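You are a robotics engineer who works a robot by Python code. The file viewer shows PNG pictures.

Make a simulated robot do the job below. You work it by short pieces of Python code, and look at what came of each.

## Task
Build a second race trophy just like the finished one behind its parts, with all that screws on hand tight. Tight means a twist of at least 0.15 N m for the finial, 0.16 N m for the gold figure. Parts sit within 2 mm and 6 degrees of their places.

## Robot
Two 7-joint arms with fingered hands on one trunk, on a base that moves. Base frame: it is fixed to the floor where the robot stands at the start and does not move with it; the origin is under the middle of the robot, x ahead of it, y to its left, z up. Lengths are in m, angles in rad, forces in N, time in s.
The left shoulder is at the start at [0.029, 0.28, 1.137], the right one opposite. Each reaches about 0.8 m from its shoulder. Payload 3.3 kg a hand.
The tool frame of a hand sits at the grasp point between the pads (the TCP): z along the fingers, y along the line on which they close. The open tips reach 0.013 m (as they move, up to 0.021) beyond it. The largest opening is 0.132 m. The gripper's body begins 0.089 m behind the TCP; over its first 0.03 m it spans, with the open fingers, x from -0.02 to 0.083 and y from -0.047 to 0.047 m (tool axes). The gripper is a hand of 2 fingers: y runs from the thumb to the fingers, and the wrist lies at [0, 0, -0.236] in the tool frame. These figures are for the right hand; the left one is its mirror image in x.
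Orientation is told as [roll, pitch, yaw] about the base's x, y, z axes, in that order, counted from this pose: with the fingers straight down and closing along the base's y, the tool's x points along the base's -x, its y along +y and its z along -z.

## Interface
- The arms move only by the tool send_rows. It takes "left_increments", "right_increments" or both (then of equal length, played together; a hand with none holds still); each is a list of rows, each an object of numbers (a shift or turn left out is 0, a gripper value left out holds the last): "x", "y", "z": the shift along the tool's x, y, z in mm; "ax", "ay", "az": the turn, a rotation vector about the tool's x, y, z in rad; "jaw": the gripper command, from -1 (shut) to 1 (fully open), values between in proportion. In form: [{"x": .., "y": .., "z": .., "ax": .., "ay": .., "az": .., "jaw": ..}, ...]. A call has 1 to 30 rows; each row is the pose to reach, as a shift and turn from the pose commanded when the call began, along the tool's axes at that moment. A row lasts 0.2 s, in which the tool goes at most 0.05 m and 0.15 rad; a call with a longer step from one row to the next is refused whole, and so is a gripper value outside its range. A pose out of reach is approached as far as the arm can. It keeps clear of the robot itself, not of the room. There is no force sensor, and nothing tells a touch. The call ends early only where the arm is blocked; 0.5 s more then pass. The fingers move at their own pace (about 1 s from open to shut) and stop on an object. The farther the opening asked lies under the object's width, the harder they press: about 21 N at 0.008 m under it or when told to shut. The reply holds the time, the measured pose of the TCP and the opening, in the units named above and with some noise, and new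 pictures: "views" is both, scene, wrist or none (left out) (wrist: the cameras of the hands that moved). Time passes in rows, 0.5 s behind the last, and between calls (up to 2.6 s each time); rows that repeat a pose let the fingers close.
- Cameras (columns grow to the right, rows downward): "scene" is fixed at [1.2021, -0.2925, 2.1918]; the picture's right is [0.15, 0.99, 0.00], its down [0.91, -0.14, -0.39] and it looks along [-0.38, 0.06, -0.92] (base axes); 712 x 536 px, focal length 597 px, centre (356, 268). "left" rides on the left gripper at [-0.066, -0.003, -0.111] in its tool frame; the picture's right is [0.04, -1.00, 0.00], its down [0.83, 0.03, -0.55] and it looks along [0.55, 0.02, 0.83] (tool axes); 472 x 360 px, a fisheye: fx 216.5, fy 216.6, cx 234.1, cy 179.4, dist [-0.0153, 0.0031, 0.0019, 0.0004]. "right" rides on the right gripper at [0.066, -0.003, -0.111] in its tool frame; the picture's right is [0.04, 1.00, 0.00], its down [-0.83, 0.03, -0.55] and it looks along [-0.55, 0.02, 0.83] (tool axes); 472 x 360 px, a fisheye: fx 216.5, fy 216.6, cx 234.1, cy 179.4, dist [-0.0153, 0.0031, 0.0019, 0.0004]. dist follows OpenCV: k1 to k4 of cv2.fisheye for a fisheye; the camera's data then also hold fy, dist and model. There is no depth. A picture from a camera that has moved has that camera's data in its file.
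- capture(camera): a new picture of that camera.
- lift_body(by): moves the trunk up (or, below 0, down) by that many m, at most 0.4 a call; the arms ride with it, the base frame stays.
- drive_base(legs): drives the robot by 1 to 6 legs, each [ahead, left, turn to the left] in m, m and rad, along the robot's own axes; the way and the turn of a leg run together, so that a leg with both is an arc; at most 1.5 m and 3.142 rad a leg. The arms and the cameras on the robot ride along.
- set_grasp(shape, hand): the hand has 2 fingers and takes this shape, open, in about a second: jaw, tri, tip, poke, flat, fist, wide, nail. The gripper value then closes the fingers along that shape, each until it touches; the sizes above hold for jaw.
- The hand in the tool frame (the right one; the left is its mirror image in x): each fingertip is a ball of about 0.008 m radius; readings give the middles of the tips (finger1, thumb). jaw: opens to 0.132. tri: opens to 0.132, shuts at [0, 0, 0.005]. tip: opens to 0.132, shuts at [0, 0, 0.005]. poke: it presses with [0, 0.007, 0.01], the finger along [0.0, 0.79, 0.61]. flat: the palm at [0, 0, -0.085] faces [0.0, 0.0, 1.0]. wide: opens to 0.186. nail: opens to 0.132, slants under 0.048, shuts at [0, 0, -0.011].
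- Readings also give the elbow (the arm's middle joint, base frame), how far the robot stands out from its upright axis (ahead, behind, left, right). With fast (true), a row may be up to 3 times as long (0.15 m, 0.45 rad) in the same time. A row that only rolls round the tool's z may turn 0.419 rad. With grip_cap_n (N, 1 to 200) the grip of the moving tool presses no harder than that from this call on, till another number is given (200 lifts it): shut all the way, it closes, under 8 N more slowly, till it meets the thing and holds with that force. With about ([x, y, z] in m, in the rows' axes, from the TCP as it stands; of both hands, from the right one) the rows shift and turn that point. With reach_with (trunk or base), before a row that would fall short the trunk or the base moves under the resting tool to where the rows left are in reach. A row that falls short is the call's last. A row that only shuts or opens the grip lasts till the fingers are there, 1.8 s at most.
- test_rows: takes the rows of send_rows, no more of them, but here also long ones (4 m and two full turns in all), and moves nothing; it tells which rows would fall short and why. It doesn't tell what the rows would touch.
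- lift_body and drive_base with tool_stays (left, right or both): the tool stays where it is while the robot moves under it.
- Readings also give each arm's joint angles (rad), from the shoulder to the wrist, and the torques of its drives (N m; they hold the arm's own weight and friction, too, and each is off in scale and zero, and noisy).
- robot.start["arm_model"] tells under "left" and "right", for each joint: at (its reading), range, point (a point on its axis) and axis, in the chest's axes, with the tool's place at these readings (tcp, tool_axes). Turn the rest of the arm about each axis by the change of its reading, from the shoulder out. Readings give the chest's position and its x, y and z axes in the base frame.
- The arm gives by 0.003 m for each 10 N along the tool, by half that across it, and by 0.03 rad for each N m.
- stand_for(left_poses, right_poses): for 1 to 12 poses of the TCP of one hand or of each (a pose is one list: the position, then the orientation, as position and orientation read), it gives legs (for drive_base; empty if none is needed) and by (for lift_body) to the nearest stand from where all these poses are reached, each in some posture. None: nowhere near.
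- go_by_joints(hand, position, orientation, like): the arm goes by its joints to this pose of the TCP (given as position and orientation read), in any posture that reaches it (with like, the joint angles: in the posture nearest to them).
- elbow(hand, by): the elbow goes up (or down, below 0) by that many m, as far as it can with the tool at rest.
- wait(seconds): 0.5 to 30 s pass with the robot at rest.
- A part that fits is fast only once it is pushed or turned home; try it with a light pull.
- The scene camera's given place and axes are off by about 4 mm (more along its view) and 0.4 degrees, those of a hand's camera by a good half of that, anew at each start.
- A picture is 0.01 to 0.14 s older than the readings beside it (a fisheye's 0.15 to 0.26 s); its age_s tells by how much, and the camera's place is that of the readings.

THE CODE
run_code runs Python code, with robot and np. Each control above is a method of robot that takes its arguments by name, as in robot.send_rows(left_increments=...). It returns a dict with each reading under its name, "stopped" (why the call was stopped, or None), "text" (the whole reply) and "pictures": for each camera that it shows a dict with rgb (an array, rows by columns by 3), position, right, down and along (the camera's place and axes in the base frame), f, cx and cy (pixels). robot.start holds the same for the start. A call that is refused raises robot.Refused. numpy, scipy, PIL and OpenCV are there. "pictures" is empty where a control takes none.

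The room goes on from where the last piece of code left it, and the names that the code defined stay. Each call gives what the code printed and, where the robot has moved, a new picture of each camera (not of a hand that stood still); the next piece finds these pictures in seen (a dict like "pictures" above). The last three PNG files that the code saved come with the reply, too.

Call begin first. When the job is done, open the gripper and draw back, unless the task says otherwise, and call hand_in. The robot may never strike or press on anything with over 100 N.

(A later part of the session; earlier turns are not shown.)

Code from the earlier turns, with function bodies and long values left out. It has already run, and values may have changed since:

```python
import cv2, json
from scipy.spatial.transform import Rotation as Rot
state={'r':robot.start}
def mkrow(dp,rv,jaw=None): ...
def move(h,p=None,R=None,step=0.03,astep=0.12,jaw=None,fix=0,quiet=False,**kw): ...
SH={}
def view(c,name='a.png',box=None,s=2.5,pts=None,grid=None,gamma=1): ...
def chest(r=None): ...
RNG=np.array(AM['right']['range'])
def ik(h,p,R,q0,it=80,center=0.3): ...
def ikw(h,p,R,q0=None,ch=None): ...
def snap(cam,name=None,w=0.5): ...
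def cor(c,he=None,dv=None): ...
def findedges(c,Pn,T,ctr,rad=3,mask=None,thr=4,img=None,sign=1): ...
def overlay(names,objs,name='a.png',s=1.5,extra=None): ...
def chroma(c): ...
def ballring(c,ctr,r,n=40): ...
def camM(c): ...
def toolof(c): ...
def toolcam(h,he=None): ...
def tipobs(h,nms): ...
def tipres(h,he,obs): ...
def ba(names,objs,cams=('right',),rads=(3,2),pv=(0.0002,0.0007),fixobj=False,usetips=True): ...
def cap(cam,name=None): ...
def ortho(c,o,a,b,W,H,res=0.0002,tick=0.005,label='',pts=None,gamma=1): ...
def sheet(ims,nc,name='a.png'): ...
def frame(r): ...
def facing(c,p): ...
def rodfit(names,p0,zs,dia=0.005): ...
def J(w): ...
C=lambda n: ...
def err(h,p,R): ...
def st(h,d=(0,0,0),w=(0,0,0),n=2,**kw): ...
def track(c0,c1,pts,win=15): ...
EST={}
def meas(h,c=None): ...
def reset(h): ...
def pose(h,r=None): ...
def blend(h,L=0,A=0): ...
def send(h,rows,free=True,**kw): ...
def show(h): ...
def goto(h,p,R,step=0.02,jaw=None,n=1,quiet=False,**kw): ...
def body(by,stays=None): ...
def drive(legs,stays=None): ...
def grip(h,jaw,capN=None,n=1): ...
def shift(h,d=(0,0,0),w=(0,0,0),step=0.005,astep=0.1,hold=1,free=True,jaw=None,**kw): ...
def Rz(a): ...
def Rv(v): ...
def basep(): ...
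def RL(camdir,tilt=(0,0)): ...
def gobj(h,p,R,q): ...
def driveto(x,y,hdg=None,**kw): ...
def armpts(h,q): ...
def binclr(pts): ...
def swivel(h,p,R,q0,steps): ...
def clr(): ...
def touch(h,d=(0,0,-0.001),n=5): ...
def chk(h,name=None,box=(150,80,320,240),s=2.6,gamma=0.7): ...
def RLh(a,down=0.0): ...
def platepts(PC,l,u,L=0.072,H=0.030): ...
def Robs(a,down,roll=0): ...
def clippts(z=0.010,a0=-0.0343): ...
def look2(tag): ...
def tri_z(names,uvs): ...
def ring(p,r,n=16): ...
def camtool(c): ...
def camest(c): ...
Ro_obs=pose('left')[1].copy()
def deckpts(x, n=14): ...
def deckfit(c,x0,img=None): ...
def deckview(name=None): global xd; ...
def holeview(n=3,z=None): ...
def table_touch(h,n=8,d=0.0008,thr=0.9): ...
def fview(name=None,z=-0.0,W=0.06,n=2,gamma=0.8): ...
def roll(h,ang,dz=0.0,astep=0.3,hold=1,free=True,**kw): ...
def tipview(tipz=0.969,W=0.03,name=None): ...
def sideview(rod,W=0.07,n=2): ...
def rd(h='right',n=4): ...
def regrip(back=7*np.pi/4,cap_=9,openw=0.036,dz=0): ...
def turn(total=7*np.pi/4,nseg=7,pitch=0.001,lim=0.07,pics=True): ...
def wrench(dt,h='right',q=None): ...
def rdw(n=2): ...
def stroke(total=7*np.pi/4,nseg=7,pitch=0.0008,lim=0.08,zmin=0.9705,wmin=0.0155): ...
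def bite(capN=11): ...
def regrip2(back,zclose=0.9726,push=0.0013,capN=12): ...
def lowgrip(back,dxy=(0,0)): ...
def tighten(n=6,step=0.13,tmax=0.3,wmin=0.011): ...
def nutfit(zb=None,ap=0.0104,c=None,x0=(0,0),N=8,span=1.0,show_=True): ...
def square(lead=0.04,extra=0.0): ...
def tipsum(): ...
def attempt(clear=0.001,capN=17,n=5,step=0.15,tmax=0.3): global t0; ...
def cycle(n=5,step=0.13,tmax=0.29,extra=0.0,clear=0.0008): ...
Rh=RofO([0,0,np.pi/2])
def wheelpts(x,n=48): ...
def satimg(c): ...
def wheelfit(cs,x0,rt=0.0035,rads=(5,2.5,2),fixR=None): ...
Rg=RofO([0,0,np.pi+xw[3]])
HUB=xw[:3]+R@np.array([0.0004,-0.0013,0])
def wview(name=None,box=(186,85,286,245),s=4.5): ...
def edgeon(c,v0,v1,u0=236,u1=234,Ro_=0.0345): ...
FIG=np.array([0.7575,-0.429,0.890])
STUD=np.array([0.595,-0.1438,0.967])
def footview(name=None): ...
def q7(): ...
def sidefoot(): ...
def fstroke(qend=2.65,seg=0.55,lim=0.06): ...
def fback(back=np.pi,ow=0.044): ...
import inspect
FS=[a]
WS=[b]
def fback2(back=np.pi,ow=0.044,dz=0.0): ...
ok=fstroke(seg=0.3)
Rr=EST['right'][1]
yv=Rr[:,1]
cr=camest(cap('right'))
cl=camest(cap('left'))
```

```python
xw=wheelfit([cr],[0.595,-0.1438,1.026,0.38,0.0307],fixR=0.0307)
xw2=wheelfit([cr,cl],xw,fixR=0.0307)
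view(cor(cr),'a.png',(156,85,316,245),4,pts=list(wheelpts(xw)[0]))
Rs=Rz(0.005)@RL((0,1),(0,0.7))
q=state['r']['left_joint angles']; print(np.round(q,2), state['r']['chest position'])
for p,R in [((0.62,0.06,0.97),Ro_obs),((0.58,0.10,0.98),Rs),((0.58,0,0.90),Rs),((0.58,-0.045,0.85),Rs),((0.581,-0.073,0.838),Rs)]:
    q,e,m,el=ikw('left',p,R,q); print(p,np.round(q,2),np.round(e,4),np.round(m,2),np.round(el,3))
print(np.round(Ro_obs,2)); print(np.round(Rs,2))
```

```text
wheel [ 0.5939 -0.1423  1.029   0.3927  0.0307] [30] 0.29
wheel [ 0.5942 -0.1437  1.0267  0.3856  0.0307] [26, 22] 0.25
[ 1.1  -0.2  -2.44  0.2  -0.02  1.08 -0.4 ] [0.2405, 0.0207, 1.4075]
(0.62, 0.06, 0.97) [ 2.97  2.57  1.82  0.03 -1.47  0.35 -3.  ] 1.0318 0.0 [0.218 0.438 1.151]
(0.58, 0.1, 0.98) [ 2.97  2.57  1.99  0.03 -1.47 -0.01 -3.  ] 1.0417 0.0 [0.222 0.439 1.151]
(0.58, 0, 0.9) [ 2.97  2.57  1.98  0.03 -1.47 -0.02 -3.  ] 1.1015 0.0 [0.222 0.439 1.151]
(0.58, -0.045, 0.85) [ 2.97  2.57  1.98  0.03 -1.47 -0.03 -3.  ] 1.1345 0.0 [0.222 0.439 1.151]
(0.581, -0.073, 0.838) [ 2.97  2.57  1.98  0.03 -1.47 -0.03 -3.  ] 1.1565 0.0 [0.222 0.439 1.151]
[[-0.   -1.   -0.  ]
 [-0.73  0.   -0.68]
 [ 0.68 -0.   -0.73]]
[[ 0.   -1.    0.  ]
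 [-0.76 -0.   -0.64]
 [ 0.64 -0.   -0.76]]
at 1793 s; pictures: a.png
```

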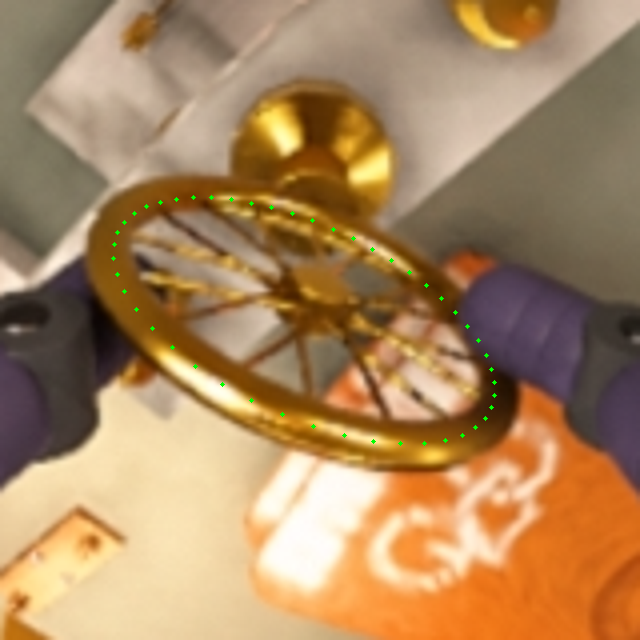

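```python
p0,R0_=pose('left'); print(p0)
def trows(h,poses):
    p0,Rc=pose(h); rows=[]
    for p,R in poses:
        rows.append(mkrow(Rc.T@(np.array(p)-p0),Rot.from_matrix(Rc.T@R).as_rotvec()))
    r=robot.test_rows(**{h+'_increments':rows}); print(r['text'][:1200]); return r
trows('left',[((0.62,0.06,0.97),Ro_obs),((0.58,0.08,0.96),Rs),((0.58,0,0.90),Rs),((0.58,-0.045,0.85),Rs),((0.581,-0.073,0.838),Rs)]);
```

```text
[0.6746 0.0027 0.95  ]
every row is in reach
left fingertips at the last pose, as now bent (base frame): [[0.505, -0.075, 0.834], [0.654, -0.074, 0.834]]
at 1793 s; pictures: scene
```

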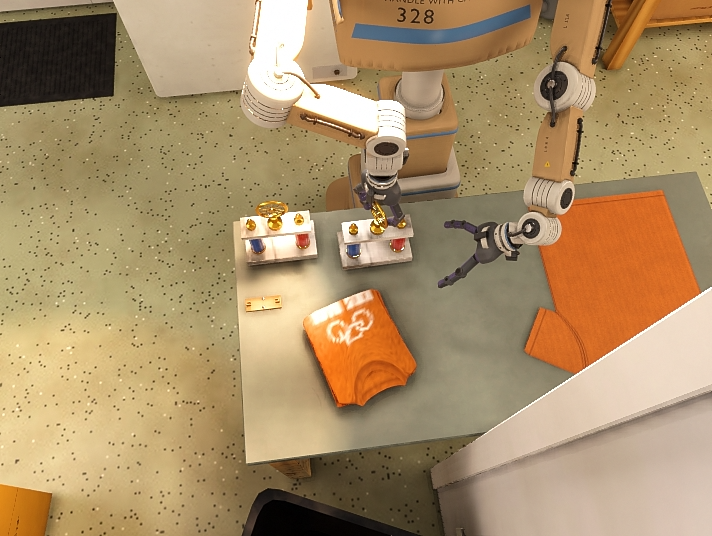

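```python
cp,cR=chest()
for dz in (0,-0.03,-0.05):
    q=np.array([1.1,-0.22,-2.42,0.7,-0.09,1.09,-0.46])
    for p,R in [((0.58,0.08,0.96),Rs),((0.58,0,0.90),Rs),((0.581,-0.073,0.838),Rs)]:
        q,e,m,el=ik('left',cR.T@(np.array(p)-cp-[0,0,dz]),cR.T@R,q,center=0.0); print(dz,p,np.round(q,2),np.round(e,4),np.round(m,2))
    q=np.array(state['r']['right_joint angles']); p,R=pose('right')
    q,e,m,el=ik('right',cR.T@(np.array(p)-cp-[0,0,dz]),cR.T@R,q,center=0.0); print('   right',np.round(q,2),np.round(e,4),np.round(m,2))
print(RNG)
```

```text
0 (0.58, 0.08, 0.96) [ 1.42  0.4  -2.36  1.63 -0.08  0.08 -0.4 ] 0.0 0.21
0 (0.58, 0, 0.9) [ 1.21  0.12 -2.31  1.28 -0.07  0.1  -0.35] 0.0 0.25
0 (0.581, -0.073, 0.838) [ 0.91 -0.23 -2.33  0.57 -0.08  0.34 -0.35] 0.0 0.17
   right [ 1.6   0.32 -1.92  1.74 -1.23 -0.03  2.24] 0.0 0.23
-0.03 (0.58, 0.08, 0.96) [ 1.51  0.43 -2.35  1.73 -0.12  0.07 -0.36] 0.0 0.21
-0.03 (0.58, 0, 0.9) [ 1.3   0.15 -2.3   1.41 -0.1   0.05 -0.31] 0.0 0.26
-0.03 (0.581, -0.073, 0.838) [ 1.05 -0.15 -2.31  0.86 -0.1   0.21 -0.31] 0.0 0.25
   right [ 1.66  0.34 -1.88  1.79 -1.28  0.02  2.28] 0.0 0.19
-0.05 (0.58, 0.08, 0.96) [ 1.56  0.45 -2.34  1.79 -0.14  0.06 -0.33] 0.0 0.22
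-0.05 (0.58, 0, 0.9) [ 1.35  0.17 -2.3   1.48 -0.12  0.03 -0.28] 0.0 0.27
-0.05 (0.581, -0.073, 0.838) [ 1.12 -0.12 -2.3   0.99 -0.12  0.15 -0.28] 0.0 0.27
   right [ 1.71  0.35 -1.85  1.82 -1.31  0.07  2.29] 0.0 0.16
[[-1.1519  2.9671]
 [-0.4014  2.5656]
 [-2.5656  2.5656]
 [ 0.0349  2.5133]
 [-1.4661  1.4661]
 [-2.0071  2.0071]
 [-3.002   3.002 ]]
at 1793 s; pictures: none, as the robot has not moved
```

```python
roll('right',-0.3,astep=0.15,free=False)
send('right',[{'jaw':J(0.10)}]*3,free=False)
move('left',(0.61,0.06,0.96),Ro_obs,step=0.012)
print(np.round(state['r']['left_joint angles'],2),state['r']['chest position'],state['r']['left_elbow'] if 'left_elbow' in state['r'] else None)
goto('left',(0.58,0.03,0.92),Rs,step=0.012)
print(np.round(state['r']['left_joint angles'],2),state['r']['chest position']); show('right')
```

```text
off by [-3.993   1.9424  0.0207] [ 1.845  -1.6545  1.4773]
left t 1797.9 est [0.6076 0.0612 0.96  ] [-0.002  0.751  1.569] meas-est [-1.6  0.8  0. ] [ 1. -1.  1.] w 0.1311 q [ 1.32  0.4  -2.2   1.49 -0.17  0.18 -0.47]
[ 1.32  0.4  -2.2   1.49 -0.17  0.18 -0.47] [0.2407, 0.0223, 1.41] [0.519, 0.3947, 1.3235]
left t 1799.9 est [0.5798 0.0302 0.92  ] [-0.002  0.7    1.575] meas-est [-0.4  0.5  0. ] [ 1. -3. -0.] w 0.1311 q [ 1.22  0.28 -2.2   1.43 -0.18  0.06 -0.47]
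[ 1.22  0.28 -2.2   1.43 -0.18  0.06 -0.47] [0.2397, 0.0226, 1.4088]
right t 1799.9 est [ 0.5953 -0.1431  1.0328] [ 0.     0.001 -0.526] meas-est [ 0.3  0.7 -0.9] [ 1. -1.  5.] w 0.0978 q [ 1.61  0.32 -1.94  1.76 -1.21 -0.03  1.96]
at 1800 s; pictures: scene, right, left
```

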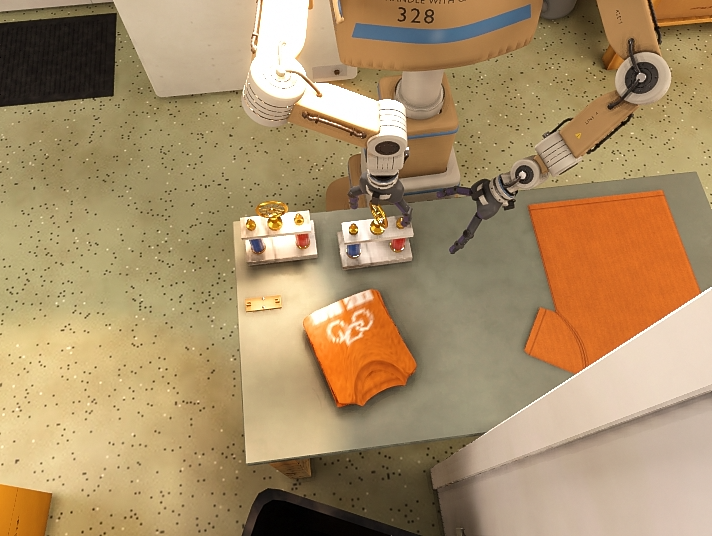

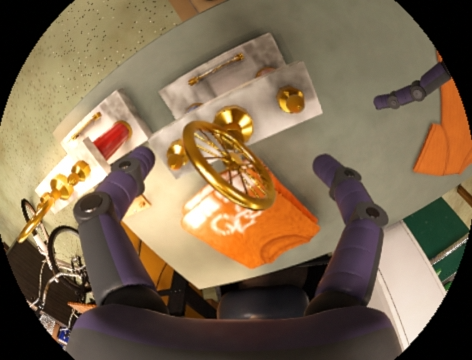

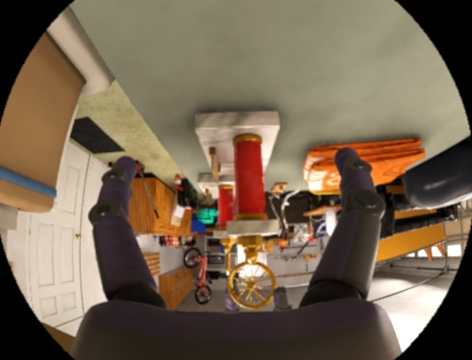

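```python
goto('left',(0.581,-0.02,0.875),Rs,step=0.012)
goto('left',(0.581,-0.045,0.85),Rs,step=0.008)
c=camest(snap('left'))
bc=np.array([0.582,-0.144,0.8215+0.022])
pts=[bc+np.array([sx*0.048,sy*0.087,dz]) for sx in(-1,1) for sy in(-1,1) for dz in (0,-0.022)]
view(cor(c),'a.png',(100,60,372,260),3.5,pts=pts)
```

```text
left t 1802.6 est [ 0.5808 -0.0198  0.8753] [0.001 0.7   1.577] meas-est [-0.5  0.4  0.7] [0. 2. 2.] w 0.1311 q [ 1.07  0.07 -2.18  1.1  -0.17  0.13 -0.47]
left t 1804.5 est [ 0.5813 -0.0449  0.8501] [0.    0.7   1.577] meas-est [0.9 0.2 0.3] [-0.  2.  3.] w 0.1311 q [ 0.97 -0.06 -2.18  0.84 -0.16  0.22 -0.48]
at 1805 s; pictures: scene, left, a.png
```

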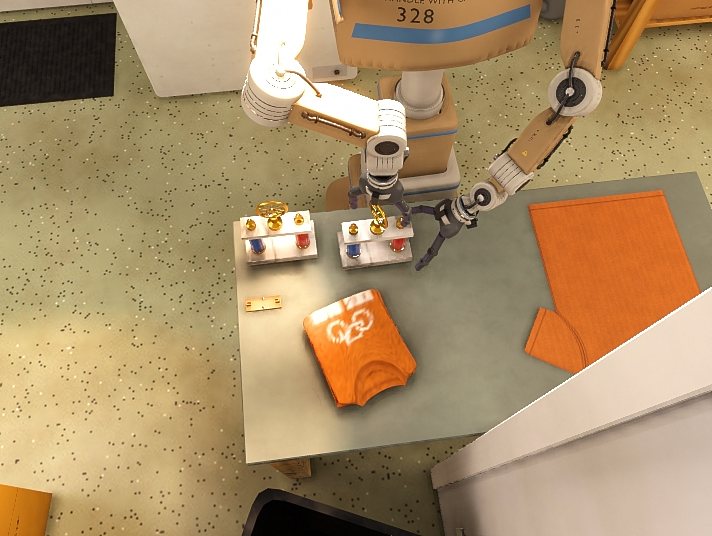

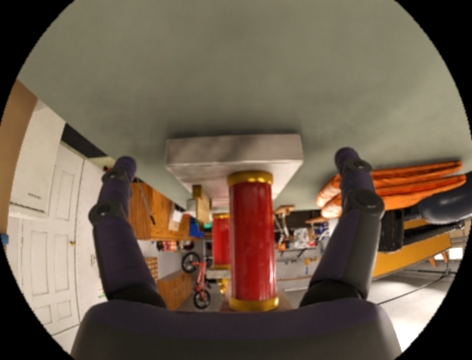

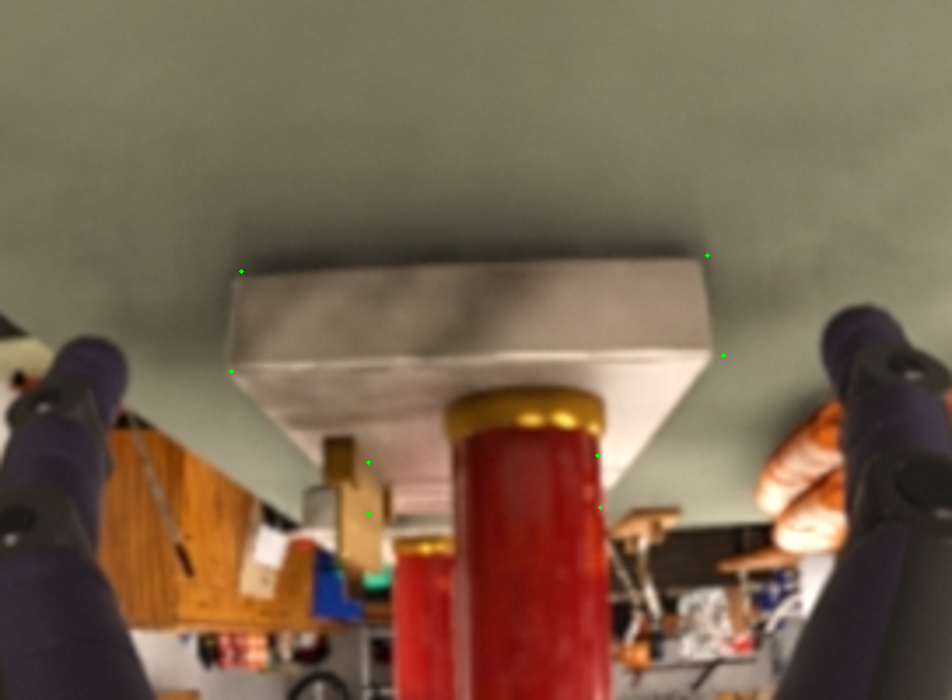

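```python
goto('left',(0.581,-0.073,0.838),Rs,step=0.005)
grip('left',J(0.105),n=2)
c1=snap('left')
grip('left',-1,7,n=2); grip('left',-1,14,n=2)
c2=snap('left')
sheet([view(c1,None,(60,60,412,260),2.2),view(c2,None,(60,60,412,260),2.2)],1)
show('left'); show('right')
```

```text
left t 1807.9 est [ 0.5811 -0.0728  0.8382] [0.    0.7   1.577] meas-est [0.4 0.8 0.8] [0. 2. 3.] w 0.1311 q [ 0.89 -0.21 -2.2   0.58 -0.18  0.32 -0.49]
width 0.1067 [[0.0003, 0.06, 0.0053], [0.0002, -0.0605, 0.0057]]
width 0.0906 [[-0.0005, 0.0522, 0.005], [0.0003, -0.0542, 0.0058]]
width 0.0899 [[-0.0002, 0.0521, 0.0049], [0.0001, -0.0537, 0.0044]]
left t 1812.3 est [ 0.5811 -0.0728  0.8382] [0.    0.7   1.577] meas-est [0.1 0.7 0.6] [0. 2. 3.] w 0.0891 q [ 0.89 -0.21 -2.2   0.58 -0.18  0.32 -0.49]
right t 1812.3 est [ 0.5953 -0.1431  1.0328] [ 0.     0.001 -0.526] meas-est [ 0.2  0.4 -1.2] [ 2. -2.  4.] w 0.0978 q [ 1.61  0.32 -1.94  1.76 -1.21 -0.03  1.96]
at 1812 s; pictures: scene, left, a.png
```

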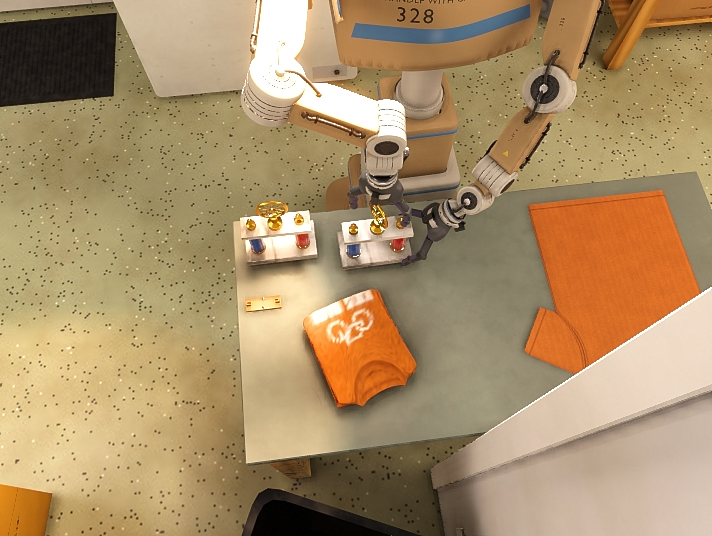

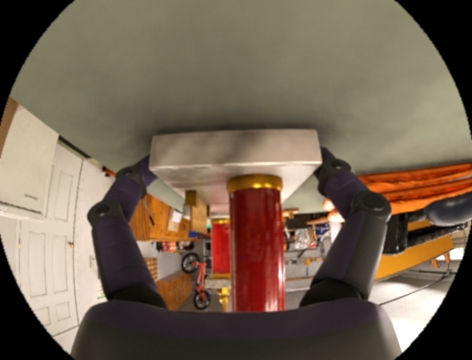

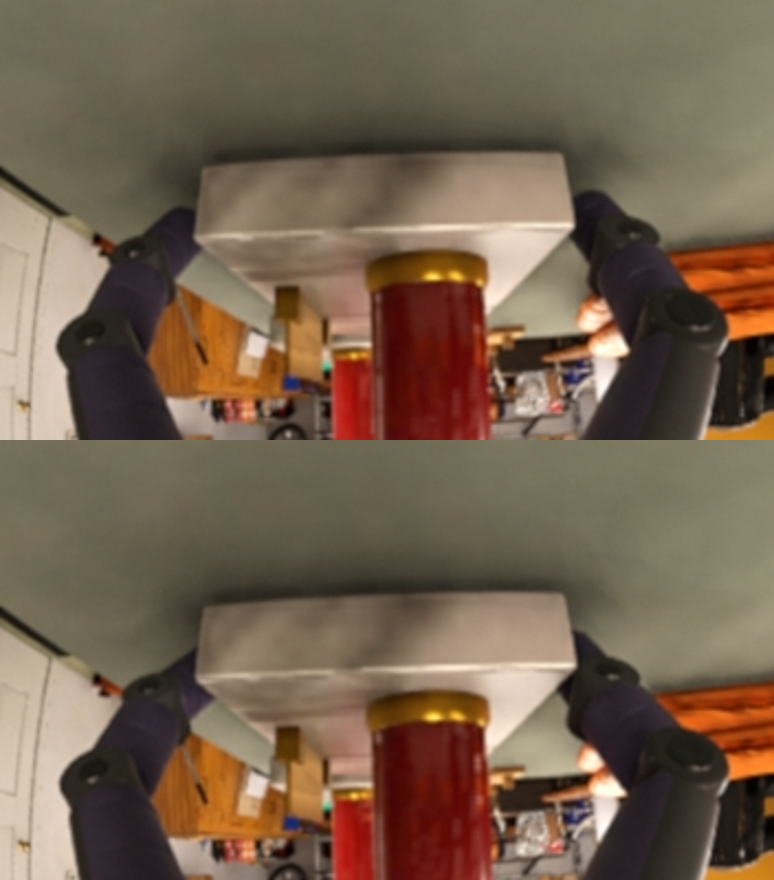

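```python
roll('right',-np.pi,astep=0.35,free=False)
rdw(4)
send('right',[{'jaw':J(0.044)}]*3,free=False)
def toolhd():
    yv=EST['right'][1][:,1]; return (np.arctan2(yv[1],yv[0])+np.pi/2)%np.pi-np.pi/2
LOG=[]
def tstep(a,n=3):
    global xw
    if a: roll('right',a,astep=0.1,free=False)
    w,tw=rdw(n); c=camest(cap('right')); x0=xw.copy(); x0[3]=min(xw[3],toolhd()-0.33) if a>0 else xw[3]
    xw=wheelfit([c],x0,fixR=0.0307); LOG.append((toolhd(),xw[3],tw)); print('   hand %.3f wheel %.3f twist %.3f'%LOG[-1]); return c
xw=xw2.copy()
c=tstep(0); c=tstep(0.25); c=tstep(0.12); c=tstep(0.12)
view(cor(c),'a.png',(156,85,316,245),4,pts=list(wheelpts(xw)[0]))
```

```text
z 1.0328 d [-0.4 -1.4 -0.6] F [ 0.3 -0.1 -0.6] twist 0.013 q7 -1.08 w 0.0978 [[0.5, 57.7, 4.5], [-1.1, -58.9, 5.3]]
z 1.0328 d [-0.4 -1.3 -0.6] F [ 0.4 -0.2 -0.5] twist -0.004 q7 -1.08 w 0.044 [[-0.1, 28.6, 4.9], [-0.4, -30.3, 3.8]]
wheel [ 0.5959 -0.1427  1.029   0.3927  0.0307] [35] 0.35
   hand 1.044 wheel 0.393 twist -0.004
z 1.0328 d [-0.4 -1.1  0.7] F [ 0.3 -0.1 -0.3] twist 0.003 q7 -0.85 w 0.0429 [[-0.1, 28.6, 4.9], [-0.2, -31.5, 5.6]]
wheel [ 0.5961 -0.1433  1.0287  0.3977  0.0307] [31] 0.21
   hand 0.794 wheel 0.398 twist 0.003
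z 1.0328 d [-0.4 -0.7 -0.4] F [-1.3 -1.2 -0.2] twist 0.123 q7 -0.74 w 0.0439 [[-0.2, 30.3, 4.8], [-0.8, -31.0, 4.6]]
wheel [ 0.5962 -0.1436  1.0295  0.3387  0.0307] [31] 0.25
   hand 0.674 wheel 0.339 twist 0.123
z 1.0328 d [ 0.9 -1.1 -0.9] F [-0.  -2.5  0.3] twist 0.180 q7 -0.63 w 0.0433 [[-0.5, 29.8, 6.2], [0.2, -29.6, 5.3]]
wheel [ 0.5955 -0.144   1.0299  0.2244  0.0307] [31] 0.2
   hand 0.554 wheel 0.224 twist 0.180
at 1828 s; pictures: scene, right, a.png
```

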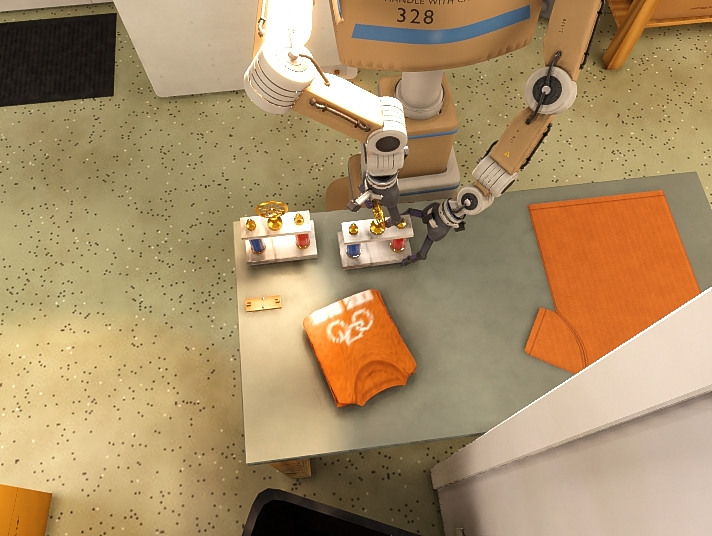

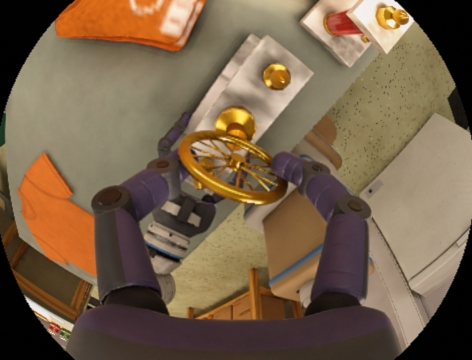

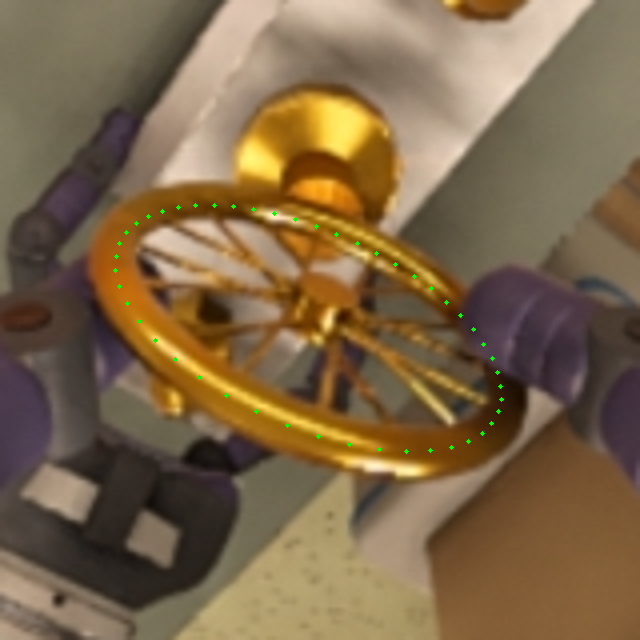

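```python
roll('right',-0.2,astep=0.1,free=False)
ks=list(SH.keys()); print(len(ks),ks[-30:])
import types
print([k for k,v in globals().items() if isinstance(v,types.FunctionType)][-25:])
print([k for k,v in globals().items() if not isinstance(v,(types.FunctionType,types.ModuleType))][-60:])
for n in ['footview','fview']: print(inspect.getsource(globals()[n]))
```

```text
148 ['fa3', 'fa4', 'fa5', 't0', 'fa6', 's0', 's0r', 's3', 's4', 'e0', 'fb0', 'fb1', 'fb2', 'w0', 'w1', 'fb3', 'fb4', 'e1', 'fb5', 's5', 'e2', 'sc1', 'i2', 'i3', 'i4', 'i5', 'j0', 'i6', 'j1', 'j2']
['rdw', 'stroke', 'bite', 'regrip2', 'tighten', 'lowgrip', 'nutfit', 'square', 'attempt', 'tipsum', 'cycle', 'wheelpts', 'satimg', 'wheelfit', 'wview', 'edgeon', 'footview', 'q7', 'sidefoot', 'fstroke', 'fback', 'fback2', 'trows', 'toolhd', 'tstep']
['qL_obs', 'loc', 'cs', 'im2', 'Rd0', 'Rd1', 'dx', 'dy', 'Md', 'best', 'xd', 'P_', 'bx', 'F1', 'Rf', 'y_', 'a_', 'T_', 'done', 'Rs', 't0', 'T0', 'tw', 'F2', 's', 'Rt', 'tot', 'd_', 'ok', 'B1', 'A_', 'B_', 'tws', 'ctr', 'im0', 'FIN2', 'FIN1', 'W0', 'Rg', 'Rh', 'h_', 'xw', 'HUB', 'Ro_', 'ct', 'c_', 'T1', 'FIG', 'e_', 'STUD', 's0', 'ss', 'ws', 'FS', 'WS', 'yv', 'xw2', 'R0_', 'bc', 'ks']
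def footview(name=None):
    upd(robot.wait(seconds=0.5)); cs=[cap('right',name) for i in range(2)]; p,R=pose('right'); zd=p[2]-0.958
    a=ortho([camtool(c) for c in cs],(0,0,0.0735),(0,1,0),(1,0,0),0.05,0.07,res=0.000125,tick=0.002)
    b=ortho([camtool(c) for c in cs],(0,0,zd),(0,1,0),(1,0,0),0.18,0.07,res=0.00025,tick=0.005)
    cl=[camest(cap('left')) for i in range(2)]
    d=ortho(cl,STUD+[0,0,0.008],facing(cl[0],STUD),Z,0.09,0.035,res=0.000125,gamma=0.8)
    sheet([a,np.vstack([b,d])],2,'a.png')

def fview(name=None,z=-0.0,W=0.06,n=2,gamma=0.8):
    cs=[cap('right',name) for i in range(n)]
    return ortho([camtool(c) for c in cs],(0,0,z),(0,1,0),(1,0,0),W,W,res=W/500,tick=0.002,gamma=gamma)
at 1829 s; pictures: scene, right
```

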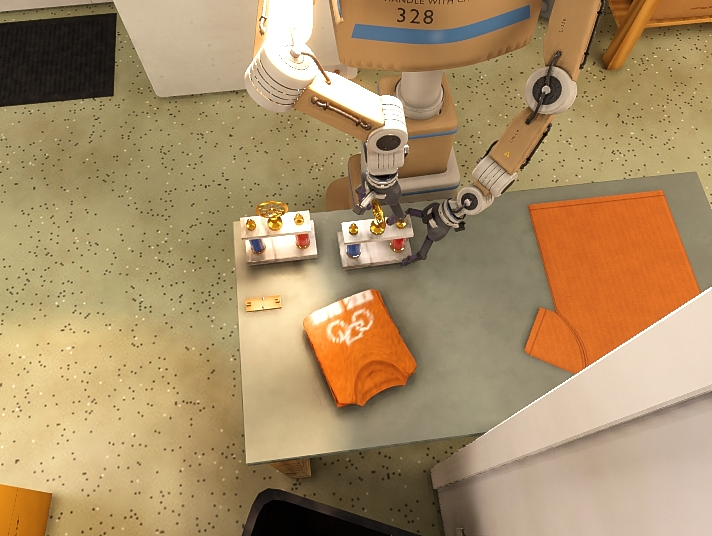

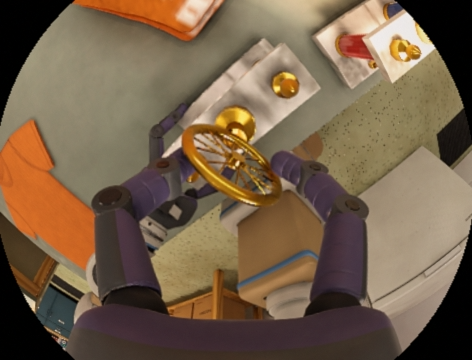

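```python
ims=[]
for k in ['sc1','i2','i3','i4','i5','j0','i6','j1','j2']:
    c=SH[k]
    if 'tp' in c:
        yv=c['tR'][:,1]; print(k,c['cam'],np.round(c['tp'],4),'yhead %.2f'%np.arctan2(yv[1],yv[0]),np.round(c['tR'][:,2],2))
        im=view(c,None,None,1.0); cv2.putText(im,k,(10,20),0,.6,(255,255,255),2); ims.append(im)
sheet(ims,3)
print(HUB,FIG,STUD,Rg.round(2),Rh.round(2))
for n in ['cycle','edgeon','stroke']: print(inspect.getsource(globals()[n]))
import linecache
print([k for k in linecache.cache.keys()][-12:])
```

```text
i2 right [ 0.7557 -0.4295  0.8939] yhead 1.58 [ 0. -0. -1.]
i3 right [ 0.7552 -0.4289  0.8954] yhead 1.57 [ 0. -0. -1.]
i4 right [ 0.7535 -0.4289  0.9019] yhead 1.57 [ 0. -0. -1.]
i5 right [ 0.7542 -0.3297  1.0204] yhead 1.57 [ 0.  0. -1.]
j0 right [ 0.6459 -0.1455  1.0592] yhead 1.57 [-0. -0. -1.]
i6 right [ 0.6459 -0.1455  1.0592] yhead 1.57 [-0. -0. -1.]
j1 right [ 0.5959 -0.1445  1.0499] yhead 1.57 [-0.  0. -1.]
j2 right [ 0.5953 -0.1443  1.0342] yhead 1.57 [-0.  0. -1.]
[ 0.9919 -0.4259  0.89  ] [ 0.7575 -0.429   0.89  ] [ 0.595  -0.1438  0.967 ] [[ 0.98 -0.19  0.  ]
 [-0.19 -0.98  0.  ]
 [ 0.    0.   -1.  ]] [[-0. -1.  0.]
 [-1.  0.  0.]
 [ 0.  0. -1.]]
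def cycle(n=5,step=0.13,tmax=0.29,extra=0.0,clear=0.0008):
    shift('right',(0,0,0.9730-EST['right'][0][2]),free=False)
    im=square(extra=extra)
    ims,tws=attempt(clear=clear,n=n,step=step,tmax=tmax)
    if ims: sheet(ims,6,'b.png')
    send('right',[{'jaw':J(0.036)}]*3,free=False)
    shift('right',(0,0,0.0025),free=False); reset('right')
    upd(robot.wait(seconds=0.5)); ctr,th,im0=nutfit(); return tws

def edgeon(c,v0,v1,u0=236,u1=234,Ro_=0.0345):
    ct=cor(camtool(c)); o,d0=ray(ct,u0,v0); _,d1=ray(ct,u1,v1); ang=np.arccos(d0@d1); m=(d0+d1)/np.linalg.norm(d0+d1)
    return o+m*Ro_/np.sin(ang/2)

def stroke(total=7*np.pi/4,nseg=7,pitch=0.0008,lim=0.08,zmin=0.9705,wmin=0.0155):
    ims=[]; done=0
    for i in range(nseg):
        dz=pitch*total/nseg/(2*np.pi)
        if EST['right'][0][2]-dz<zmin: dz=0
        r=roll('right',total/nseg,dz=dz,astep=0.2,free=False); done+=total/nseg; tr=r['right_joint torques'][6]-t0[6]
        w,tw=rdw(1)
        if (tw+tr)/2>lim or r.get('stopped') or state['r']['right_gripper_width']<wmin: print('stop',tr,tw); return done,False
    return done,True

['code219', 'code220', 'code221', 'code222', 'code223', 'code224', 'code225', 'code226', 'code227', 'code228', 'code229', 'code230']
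at 1829 s; pictures: a.png
```

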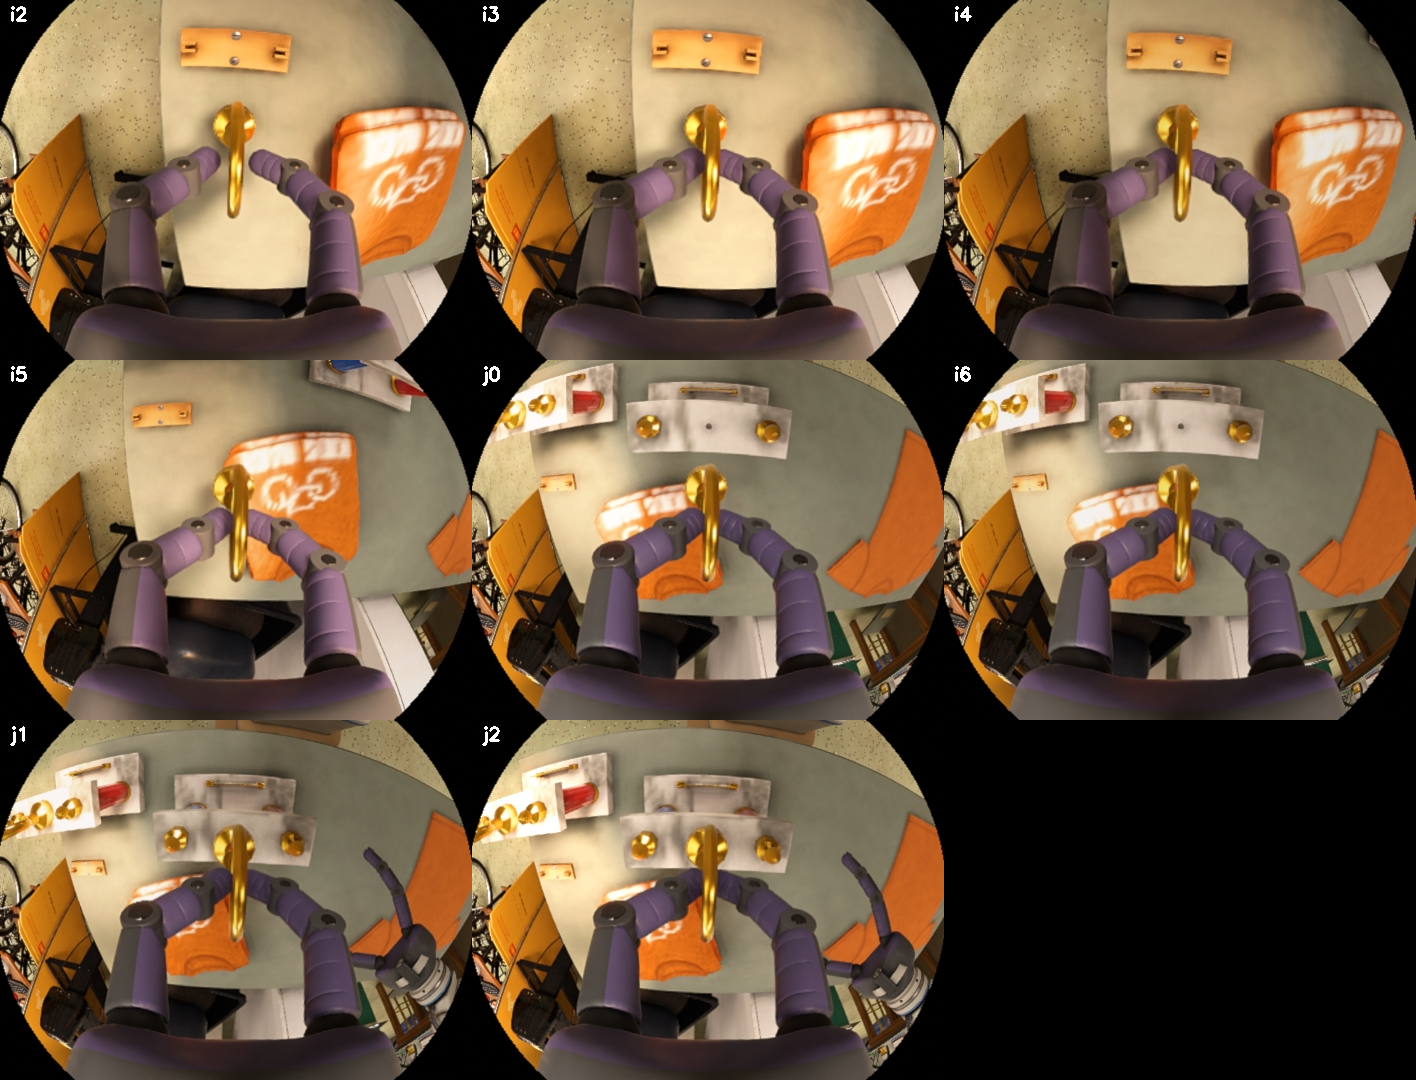

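```python
send('right',[{'jaw':J(0.09)}]*3,free=False)
c=camest(snap('right')); xw=wheelfit([c],xw,fixR=0.0307); TH=8*np.pi-xw[3]; print('turned so far',TH,'hand',toolhd(),'q7',q7())
# hand to 0.62 rad clockwise of the wheel plane, on the far end of the wrist's range
a=toolhd()-(xw[3]-0.62)
if q7()+a+np.pi<2.75: a+=np.pi
print('roll',a,'q7 then',q7()+a)
roll('right',a,astep=0.3,free=False)
send('right',[{'jaw':J(0.044)}]*3,free=False)
print(toolhd(),q7()); rdw(2)
c=camest(cap('right')); xw=wheelfit([c],xw,fixR=0.0307)
view(cor(c),'a.png',(156,85,316,245),4,pts=list(wheelpts(xw)[0]))
```

```text
wheel [ 0.596  -0.144   1.0288  0.2346  0.0307] [32] 0.24
turned so far 24.89819017045144 hand 0.7544985096939216 q7 -0.803
roll 1.1399474514270171 q7 then 0.3369474514270171
-0.38544880779525315 0.278
z 1.0328 d [-0.6 -1.2 -1. ] F [-0.8  0.3  1.4] twist 0.013 q7 0.28 w 0.0437 [[-0.2, 30.2, 4.7], [0.2, -30.4, 4.8]]
wheel [ 0.5949 -0.1436  1.0298  0.2347  0.0307] [36] 0.22
at 1835 s; pictures: scene, right, a.png
```

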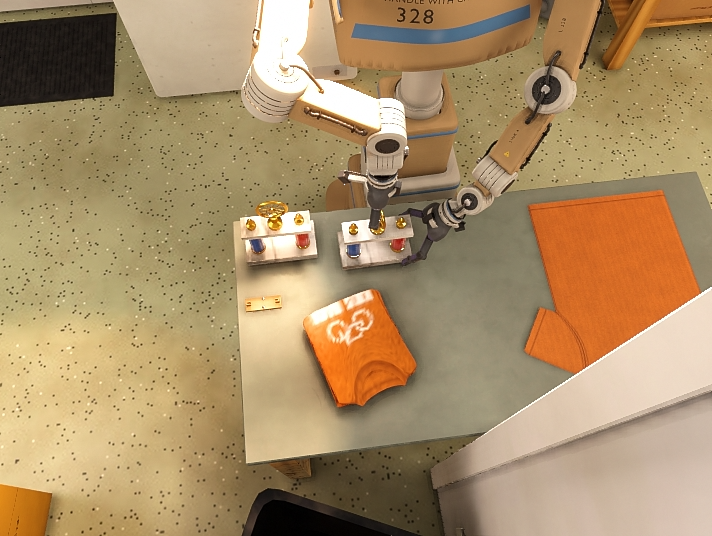

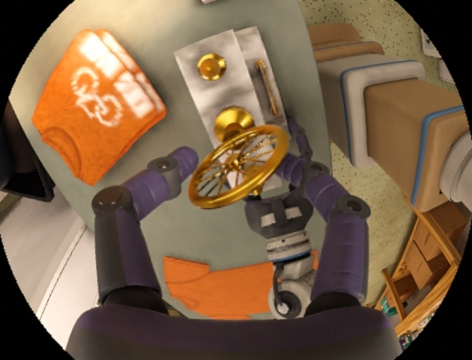

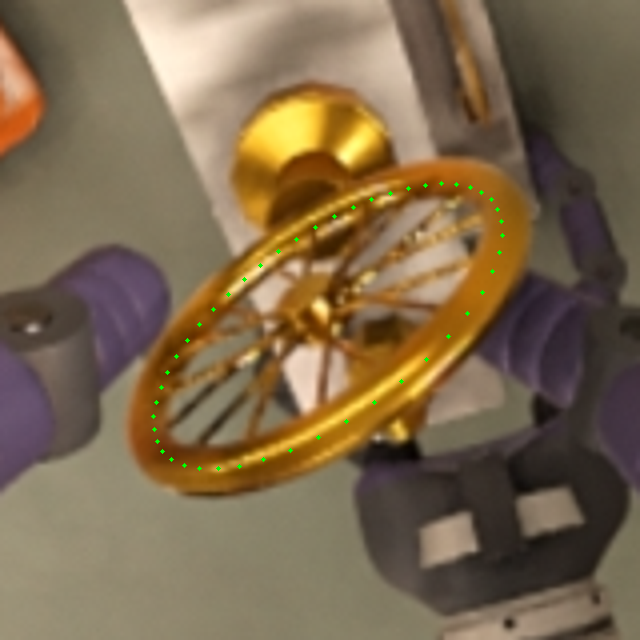

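```python
def lstep(a,n=2):
    global xw
    roll('right',-a,astep=0.1,free=False)
    w,tw=rdw(n); c=camest(cap('right')); x0=xw.copy(); x0[3]=max(xw[3],toolhd()+0.34)
    xw=wheelfit([c],x0,fixR=0.0307); LOG.append((toolhd(),xw[3],tw)); print('   hand %.3f wheel %.3f twist %.3f'%LOG[-1]); return c
for a in (0.24,0.08,0.08,0.1,0.1,0.15,0.15): c=lstep(a)
view(cor(c),'a.png',(156,85,316,245),4,pts=list(wheelpts(xw)[0]))
```

```text
z 1.0328 d [-0.4 -0.5 -0.2] F [-0.9  0.7  1.1] twist -0.027 q7 0.04 w 0.0455 [[-0.2, 30.2, 4.7], [0.0, -30.2, 3.6]]
wheel [ 0.5946 -0.144   1.0285  0.2267  0.0307] [30] 0.3
   hand -0.145 wheel 0.227 twist -0.027
z 1.0328 d [ 0.2 -0.3 -0.3] F [-0.7 -0.1  1.1] twist -0.112 q7 -0.03 w 0.0439 [[1.0, 29.1, 4.6], [-0.4, -30.7, 3.7]]
wheel [ 0.5943 -0.144   1.0288  0.2857  0.0307] [30] 0.13
   hand -0.065 wheel 0.286 twist -0.112
z 1.0328 d [ 0.4 -0.4  0.8] F [-0.2 -0.6  1.2] twist -0.092 q7 -0.10 w 0.0439 [[-0.5, 30.3, 4.8], [-0.4, -30.7, 3.7]]
wheel [ 0.5941 -0.1435  1.028   0.3741  0.0307] [31] 0.21
   hand 0.015 wheel 0.374 twist -0.092
z 1.0328 d [ 0.4 -0.1 -0.4] F [ 0.1 -0.1  0.4] twist -0.037 q7 -0.20 w 0.0441 [[-0.5, 30.3, 4.8], [-0.4, -30.7, 3.7]]
wheel [ 0.5941 -0.1439  1.0284  0.4927  0.0307] [31] 0.36
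   hand 0.115 wheel 0.493 twist -0.037
z 1.0328 d [ 1.  -0.1  0.3] F [0.2 0.  0.6] twist -0.027 q7 -0.30 w 0.044 [[-0.5, 30.3, 4.8], [-0.4, -30.7, 3.7]]
wheel [ 0.594  -0.1442  1.0284  0.5877  0.0307] [30] 0.32
   hand 0.215 wheel 0.588 twist -0.027
z 1.0328 d [ 0.4 -0.8  0.2] F [ 0.3 -0.7 -0. ] twist -0.017 q7 -0.45 w 0.0434 [[0.2, 29.9, 5.5], [-0.4, -30.7, 3.7]]
wheel [ 0.5945 -0.1437  1.029   0.7553  0.0307] [32] 0.3
   hand 0.365 wheel 0.755 twist -0.017
z 1.0328 d [-0.1 -0.8  0.8] F [-0.8  0.6  0.7] twist -0.042 q7 -0.59 w 0.0438 [[0.2, 29.9, 5.5], [-0.4, -30.7, 3.7]]
wheel [ 0.5955 -0.1443  1.0286  0.8963  0.0307] [30] 0.21
   hand 0.515 wheel 0.896 twist -0.042
at 1847 s; pictures: scene, right, a.png
```

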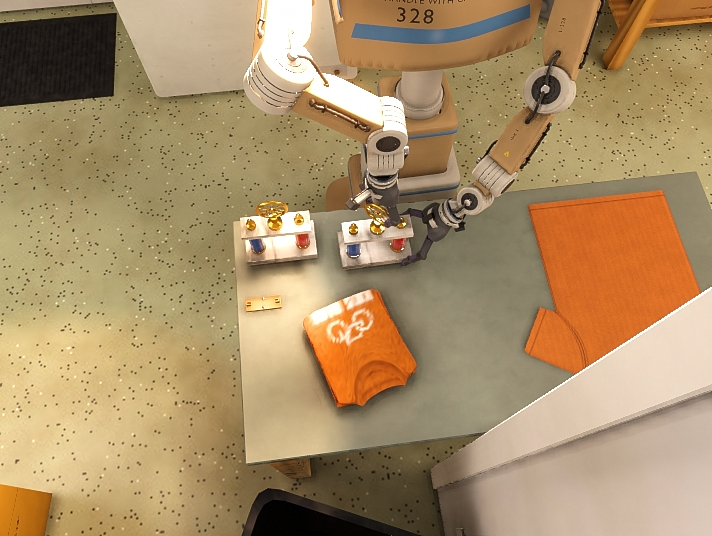

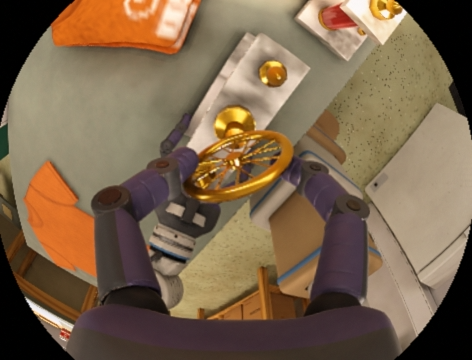

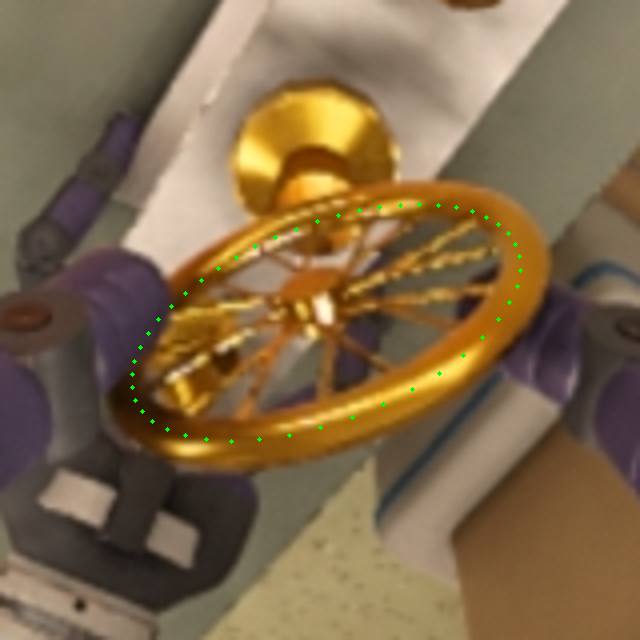

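```python
TH=8*np.pi-0.896
def rstroke(a):
    global TH
    n=int(np.ceil(a/1.2))
    for i in range(n):
        r=roll('right',-a/n,astep=0.15,free=False); w,tw=rdw(1)
        if abs(tw)>0.08 or r.get('stopped') or np.linalg.norm(w[:3])>7: print('stop'); return False
    return True
def rcycle(extra=0.0,dz=0.0):
    global TH,xw
    roll('right',0.25,astep=0.15,free=False)
    send('right',[{'jaw':J(0.09)}]*3,free=False)
    roll('right',np.pi,dz=dz,astep=0.35,free=False)
    send('right',[{'jaw':J(0.044)}]*3,free=False)
    ok=rstroke(np.pi+0.25+extra)
    if ok: TH-=np.pi+extra
    c=camest(cap('right')); x0=xw.copy(); x0[3]=toolhd()+0.38; xw=wheelfit([c],x0,fixR=0.0307)
    print('TH %.2f expected heading %.2f'%(TH,(-TH+np.pi/2)%np.pi-np.pi/2)); return ok,c
rstroke(0.4); TH-=0.4
ims=[]
for k in range(3):
    ok,c=rcycle(dz=-0.0015 if k==2 else 0); ims.append(view(cor(c),None,(156,85,316,245),2.2,pts=list(wheelpts(xw)[0])))
    if not ok: break
sheet(ims,3)
```

```text
z 1.0328 d [ 0.2 -1.6  0.1] F [ 1.3 -1.1 -0.8] twist -0.017 q7 -0.96 w 0.0436 [[0.2, 29.9, 5.5], [-0.4, -30.7, 3.7]]
z 1.0328 d [-0.7 -0.1 -1. ] F [-1.3 -0.2  0.6] twist -0.037 q7 1.24 w 0.0446 [[-0.2, 29.9, 4.5], [0.4, -30.7, 5.1]]
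z 1.0328 d [-0.2 -0.4 -1. ] F [-0.5  0.9 -0.6] twist 0.013 q7 0.17 w 0.0441 [[-0.2, 29.9, 4.5], [-0.5, -31.3, 4.3]]
z 1.0328 d [ 0.1  0.3 -0.3] F [-0.1  0.3 -0.9] twist -0.007 q7 -0.94 w 0.0446 [[-0.2, 29.9, 4.5], [-0.6, -30.8, 5.1]]
wheel [ 0.5956 -0.1441  1.0296  1.2955  0.0307] [31] 0.37
TH 20.70 expected heading 1.30
z 1.0328 d [ 0.1 -0.9 -0.3] F [-0.3  0.1  0.2] twist 0.003 q7 1.25 w 0.0438 [[-0.8, 30.5, 5.1], [-0.1, -29.7, 4.9]]
z 1.0328 d [-1.  -0.4 -0.8] F [-0.4  0.1  1.1] twist -0.077 q7 0.18 w 0.0438 [[-0.8, 30.5, 5.1], [-1.1, -30.8, 5.2]]
z 1.0328 d [ 0.1 -1.3 -0.7] F [ 1.2 -1.1 -0.9] twist -0.027 q7 -0.94 w 0.0419 [[-0.1, 30.1, 6.3], [-1.1, -30.8, 5.2]]
wheel [ 0.5955 -0.1431  1.03    1.2911  0.0307] [28] 0.21
TH 17.55 expected heading 1.30
z 1.0343 d [ 0.1 -0.5 -1.2] F [-0.   1.1  0.2] twist -0.017 q7 1.25 w 0.0439 [[-0.3, 29.7, 5.0], [-0.4, -31.3, 5.0]]
z 1.0343 d [-0.   0.1 -0.5] F [-0.5  0.9 -1.1] twist -0.007 q7 0.19 w 0.0446 [[-0.3, 29.7, 5.0], [-0.4, -31.3, 5.0]]
z 1.0343 d [-0.2 -0.8 -0.1] F [ 0.2 -0.1 -0.6] twist -0.007 q7 -0.94 w 0.0424 [[-0.5, 30.1, 6.1], [-0.3, -29.9, 4.9]]
wheel [ 0.5956 -0.1432  1.0301  1.2964  0.0307] [30] 0.46
TH 14.41 expected heading 1.30
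at 1893 s; pictures: scene, right, a.png
```

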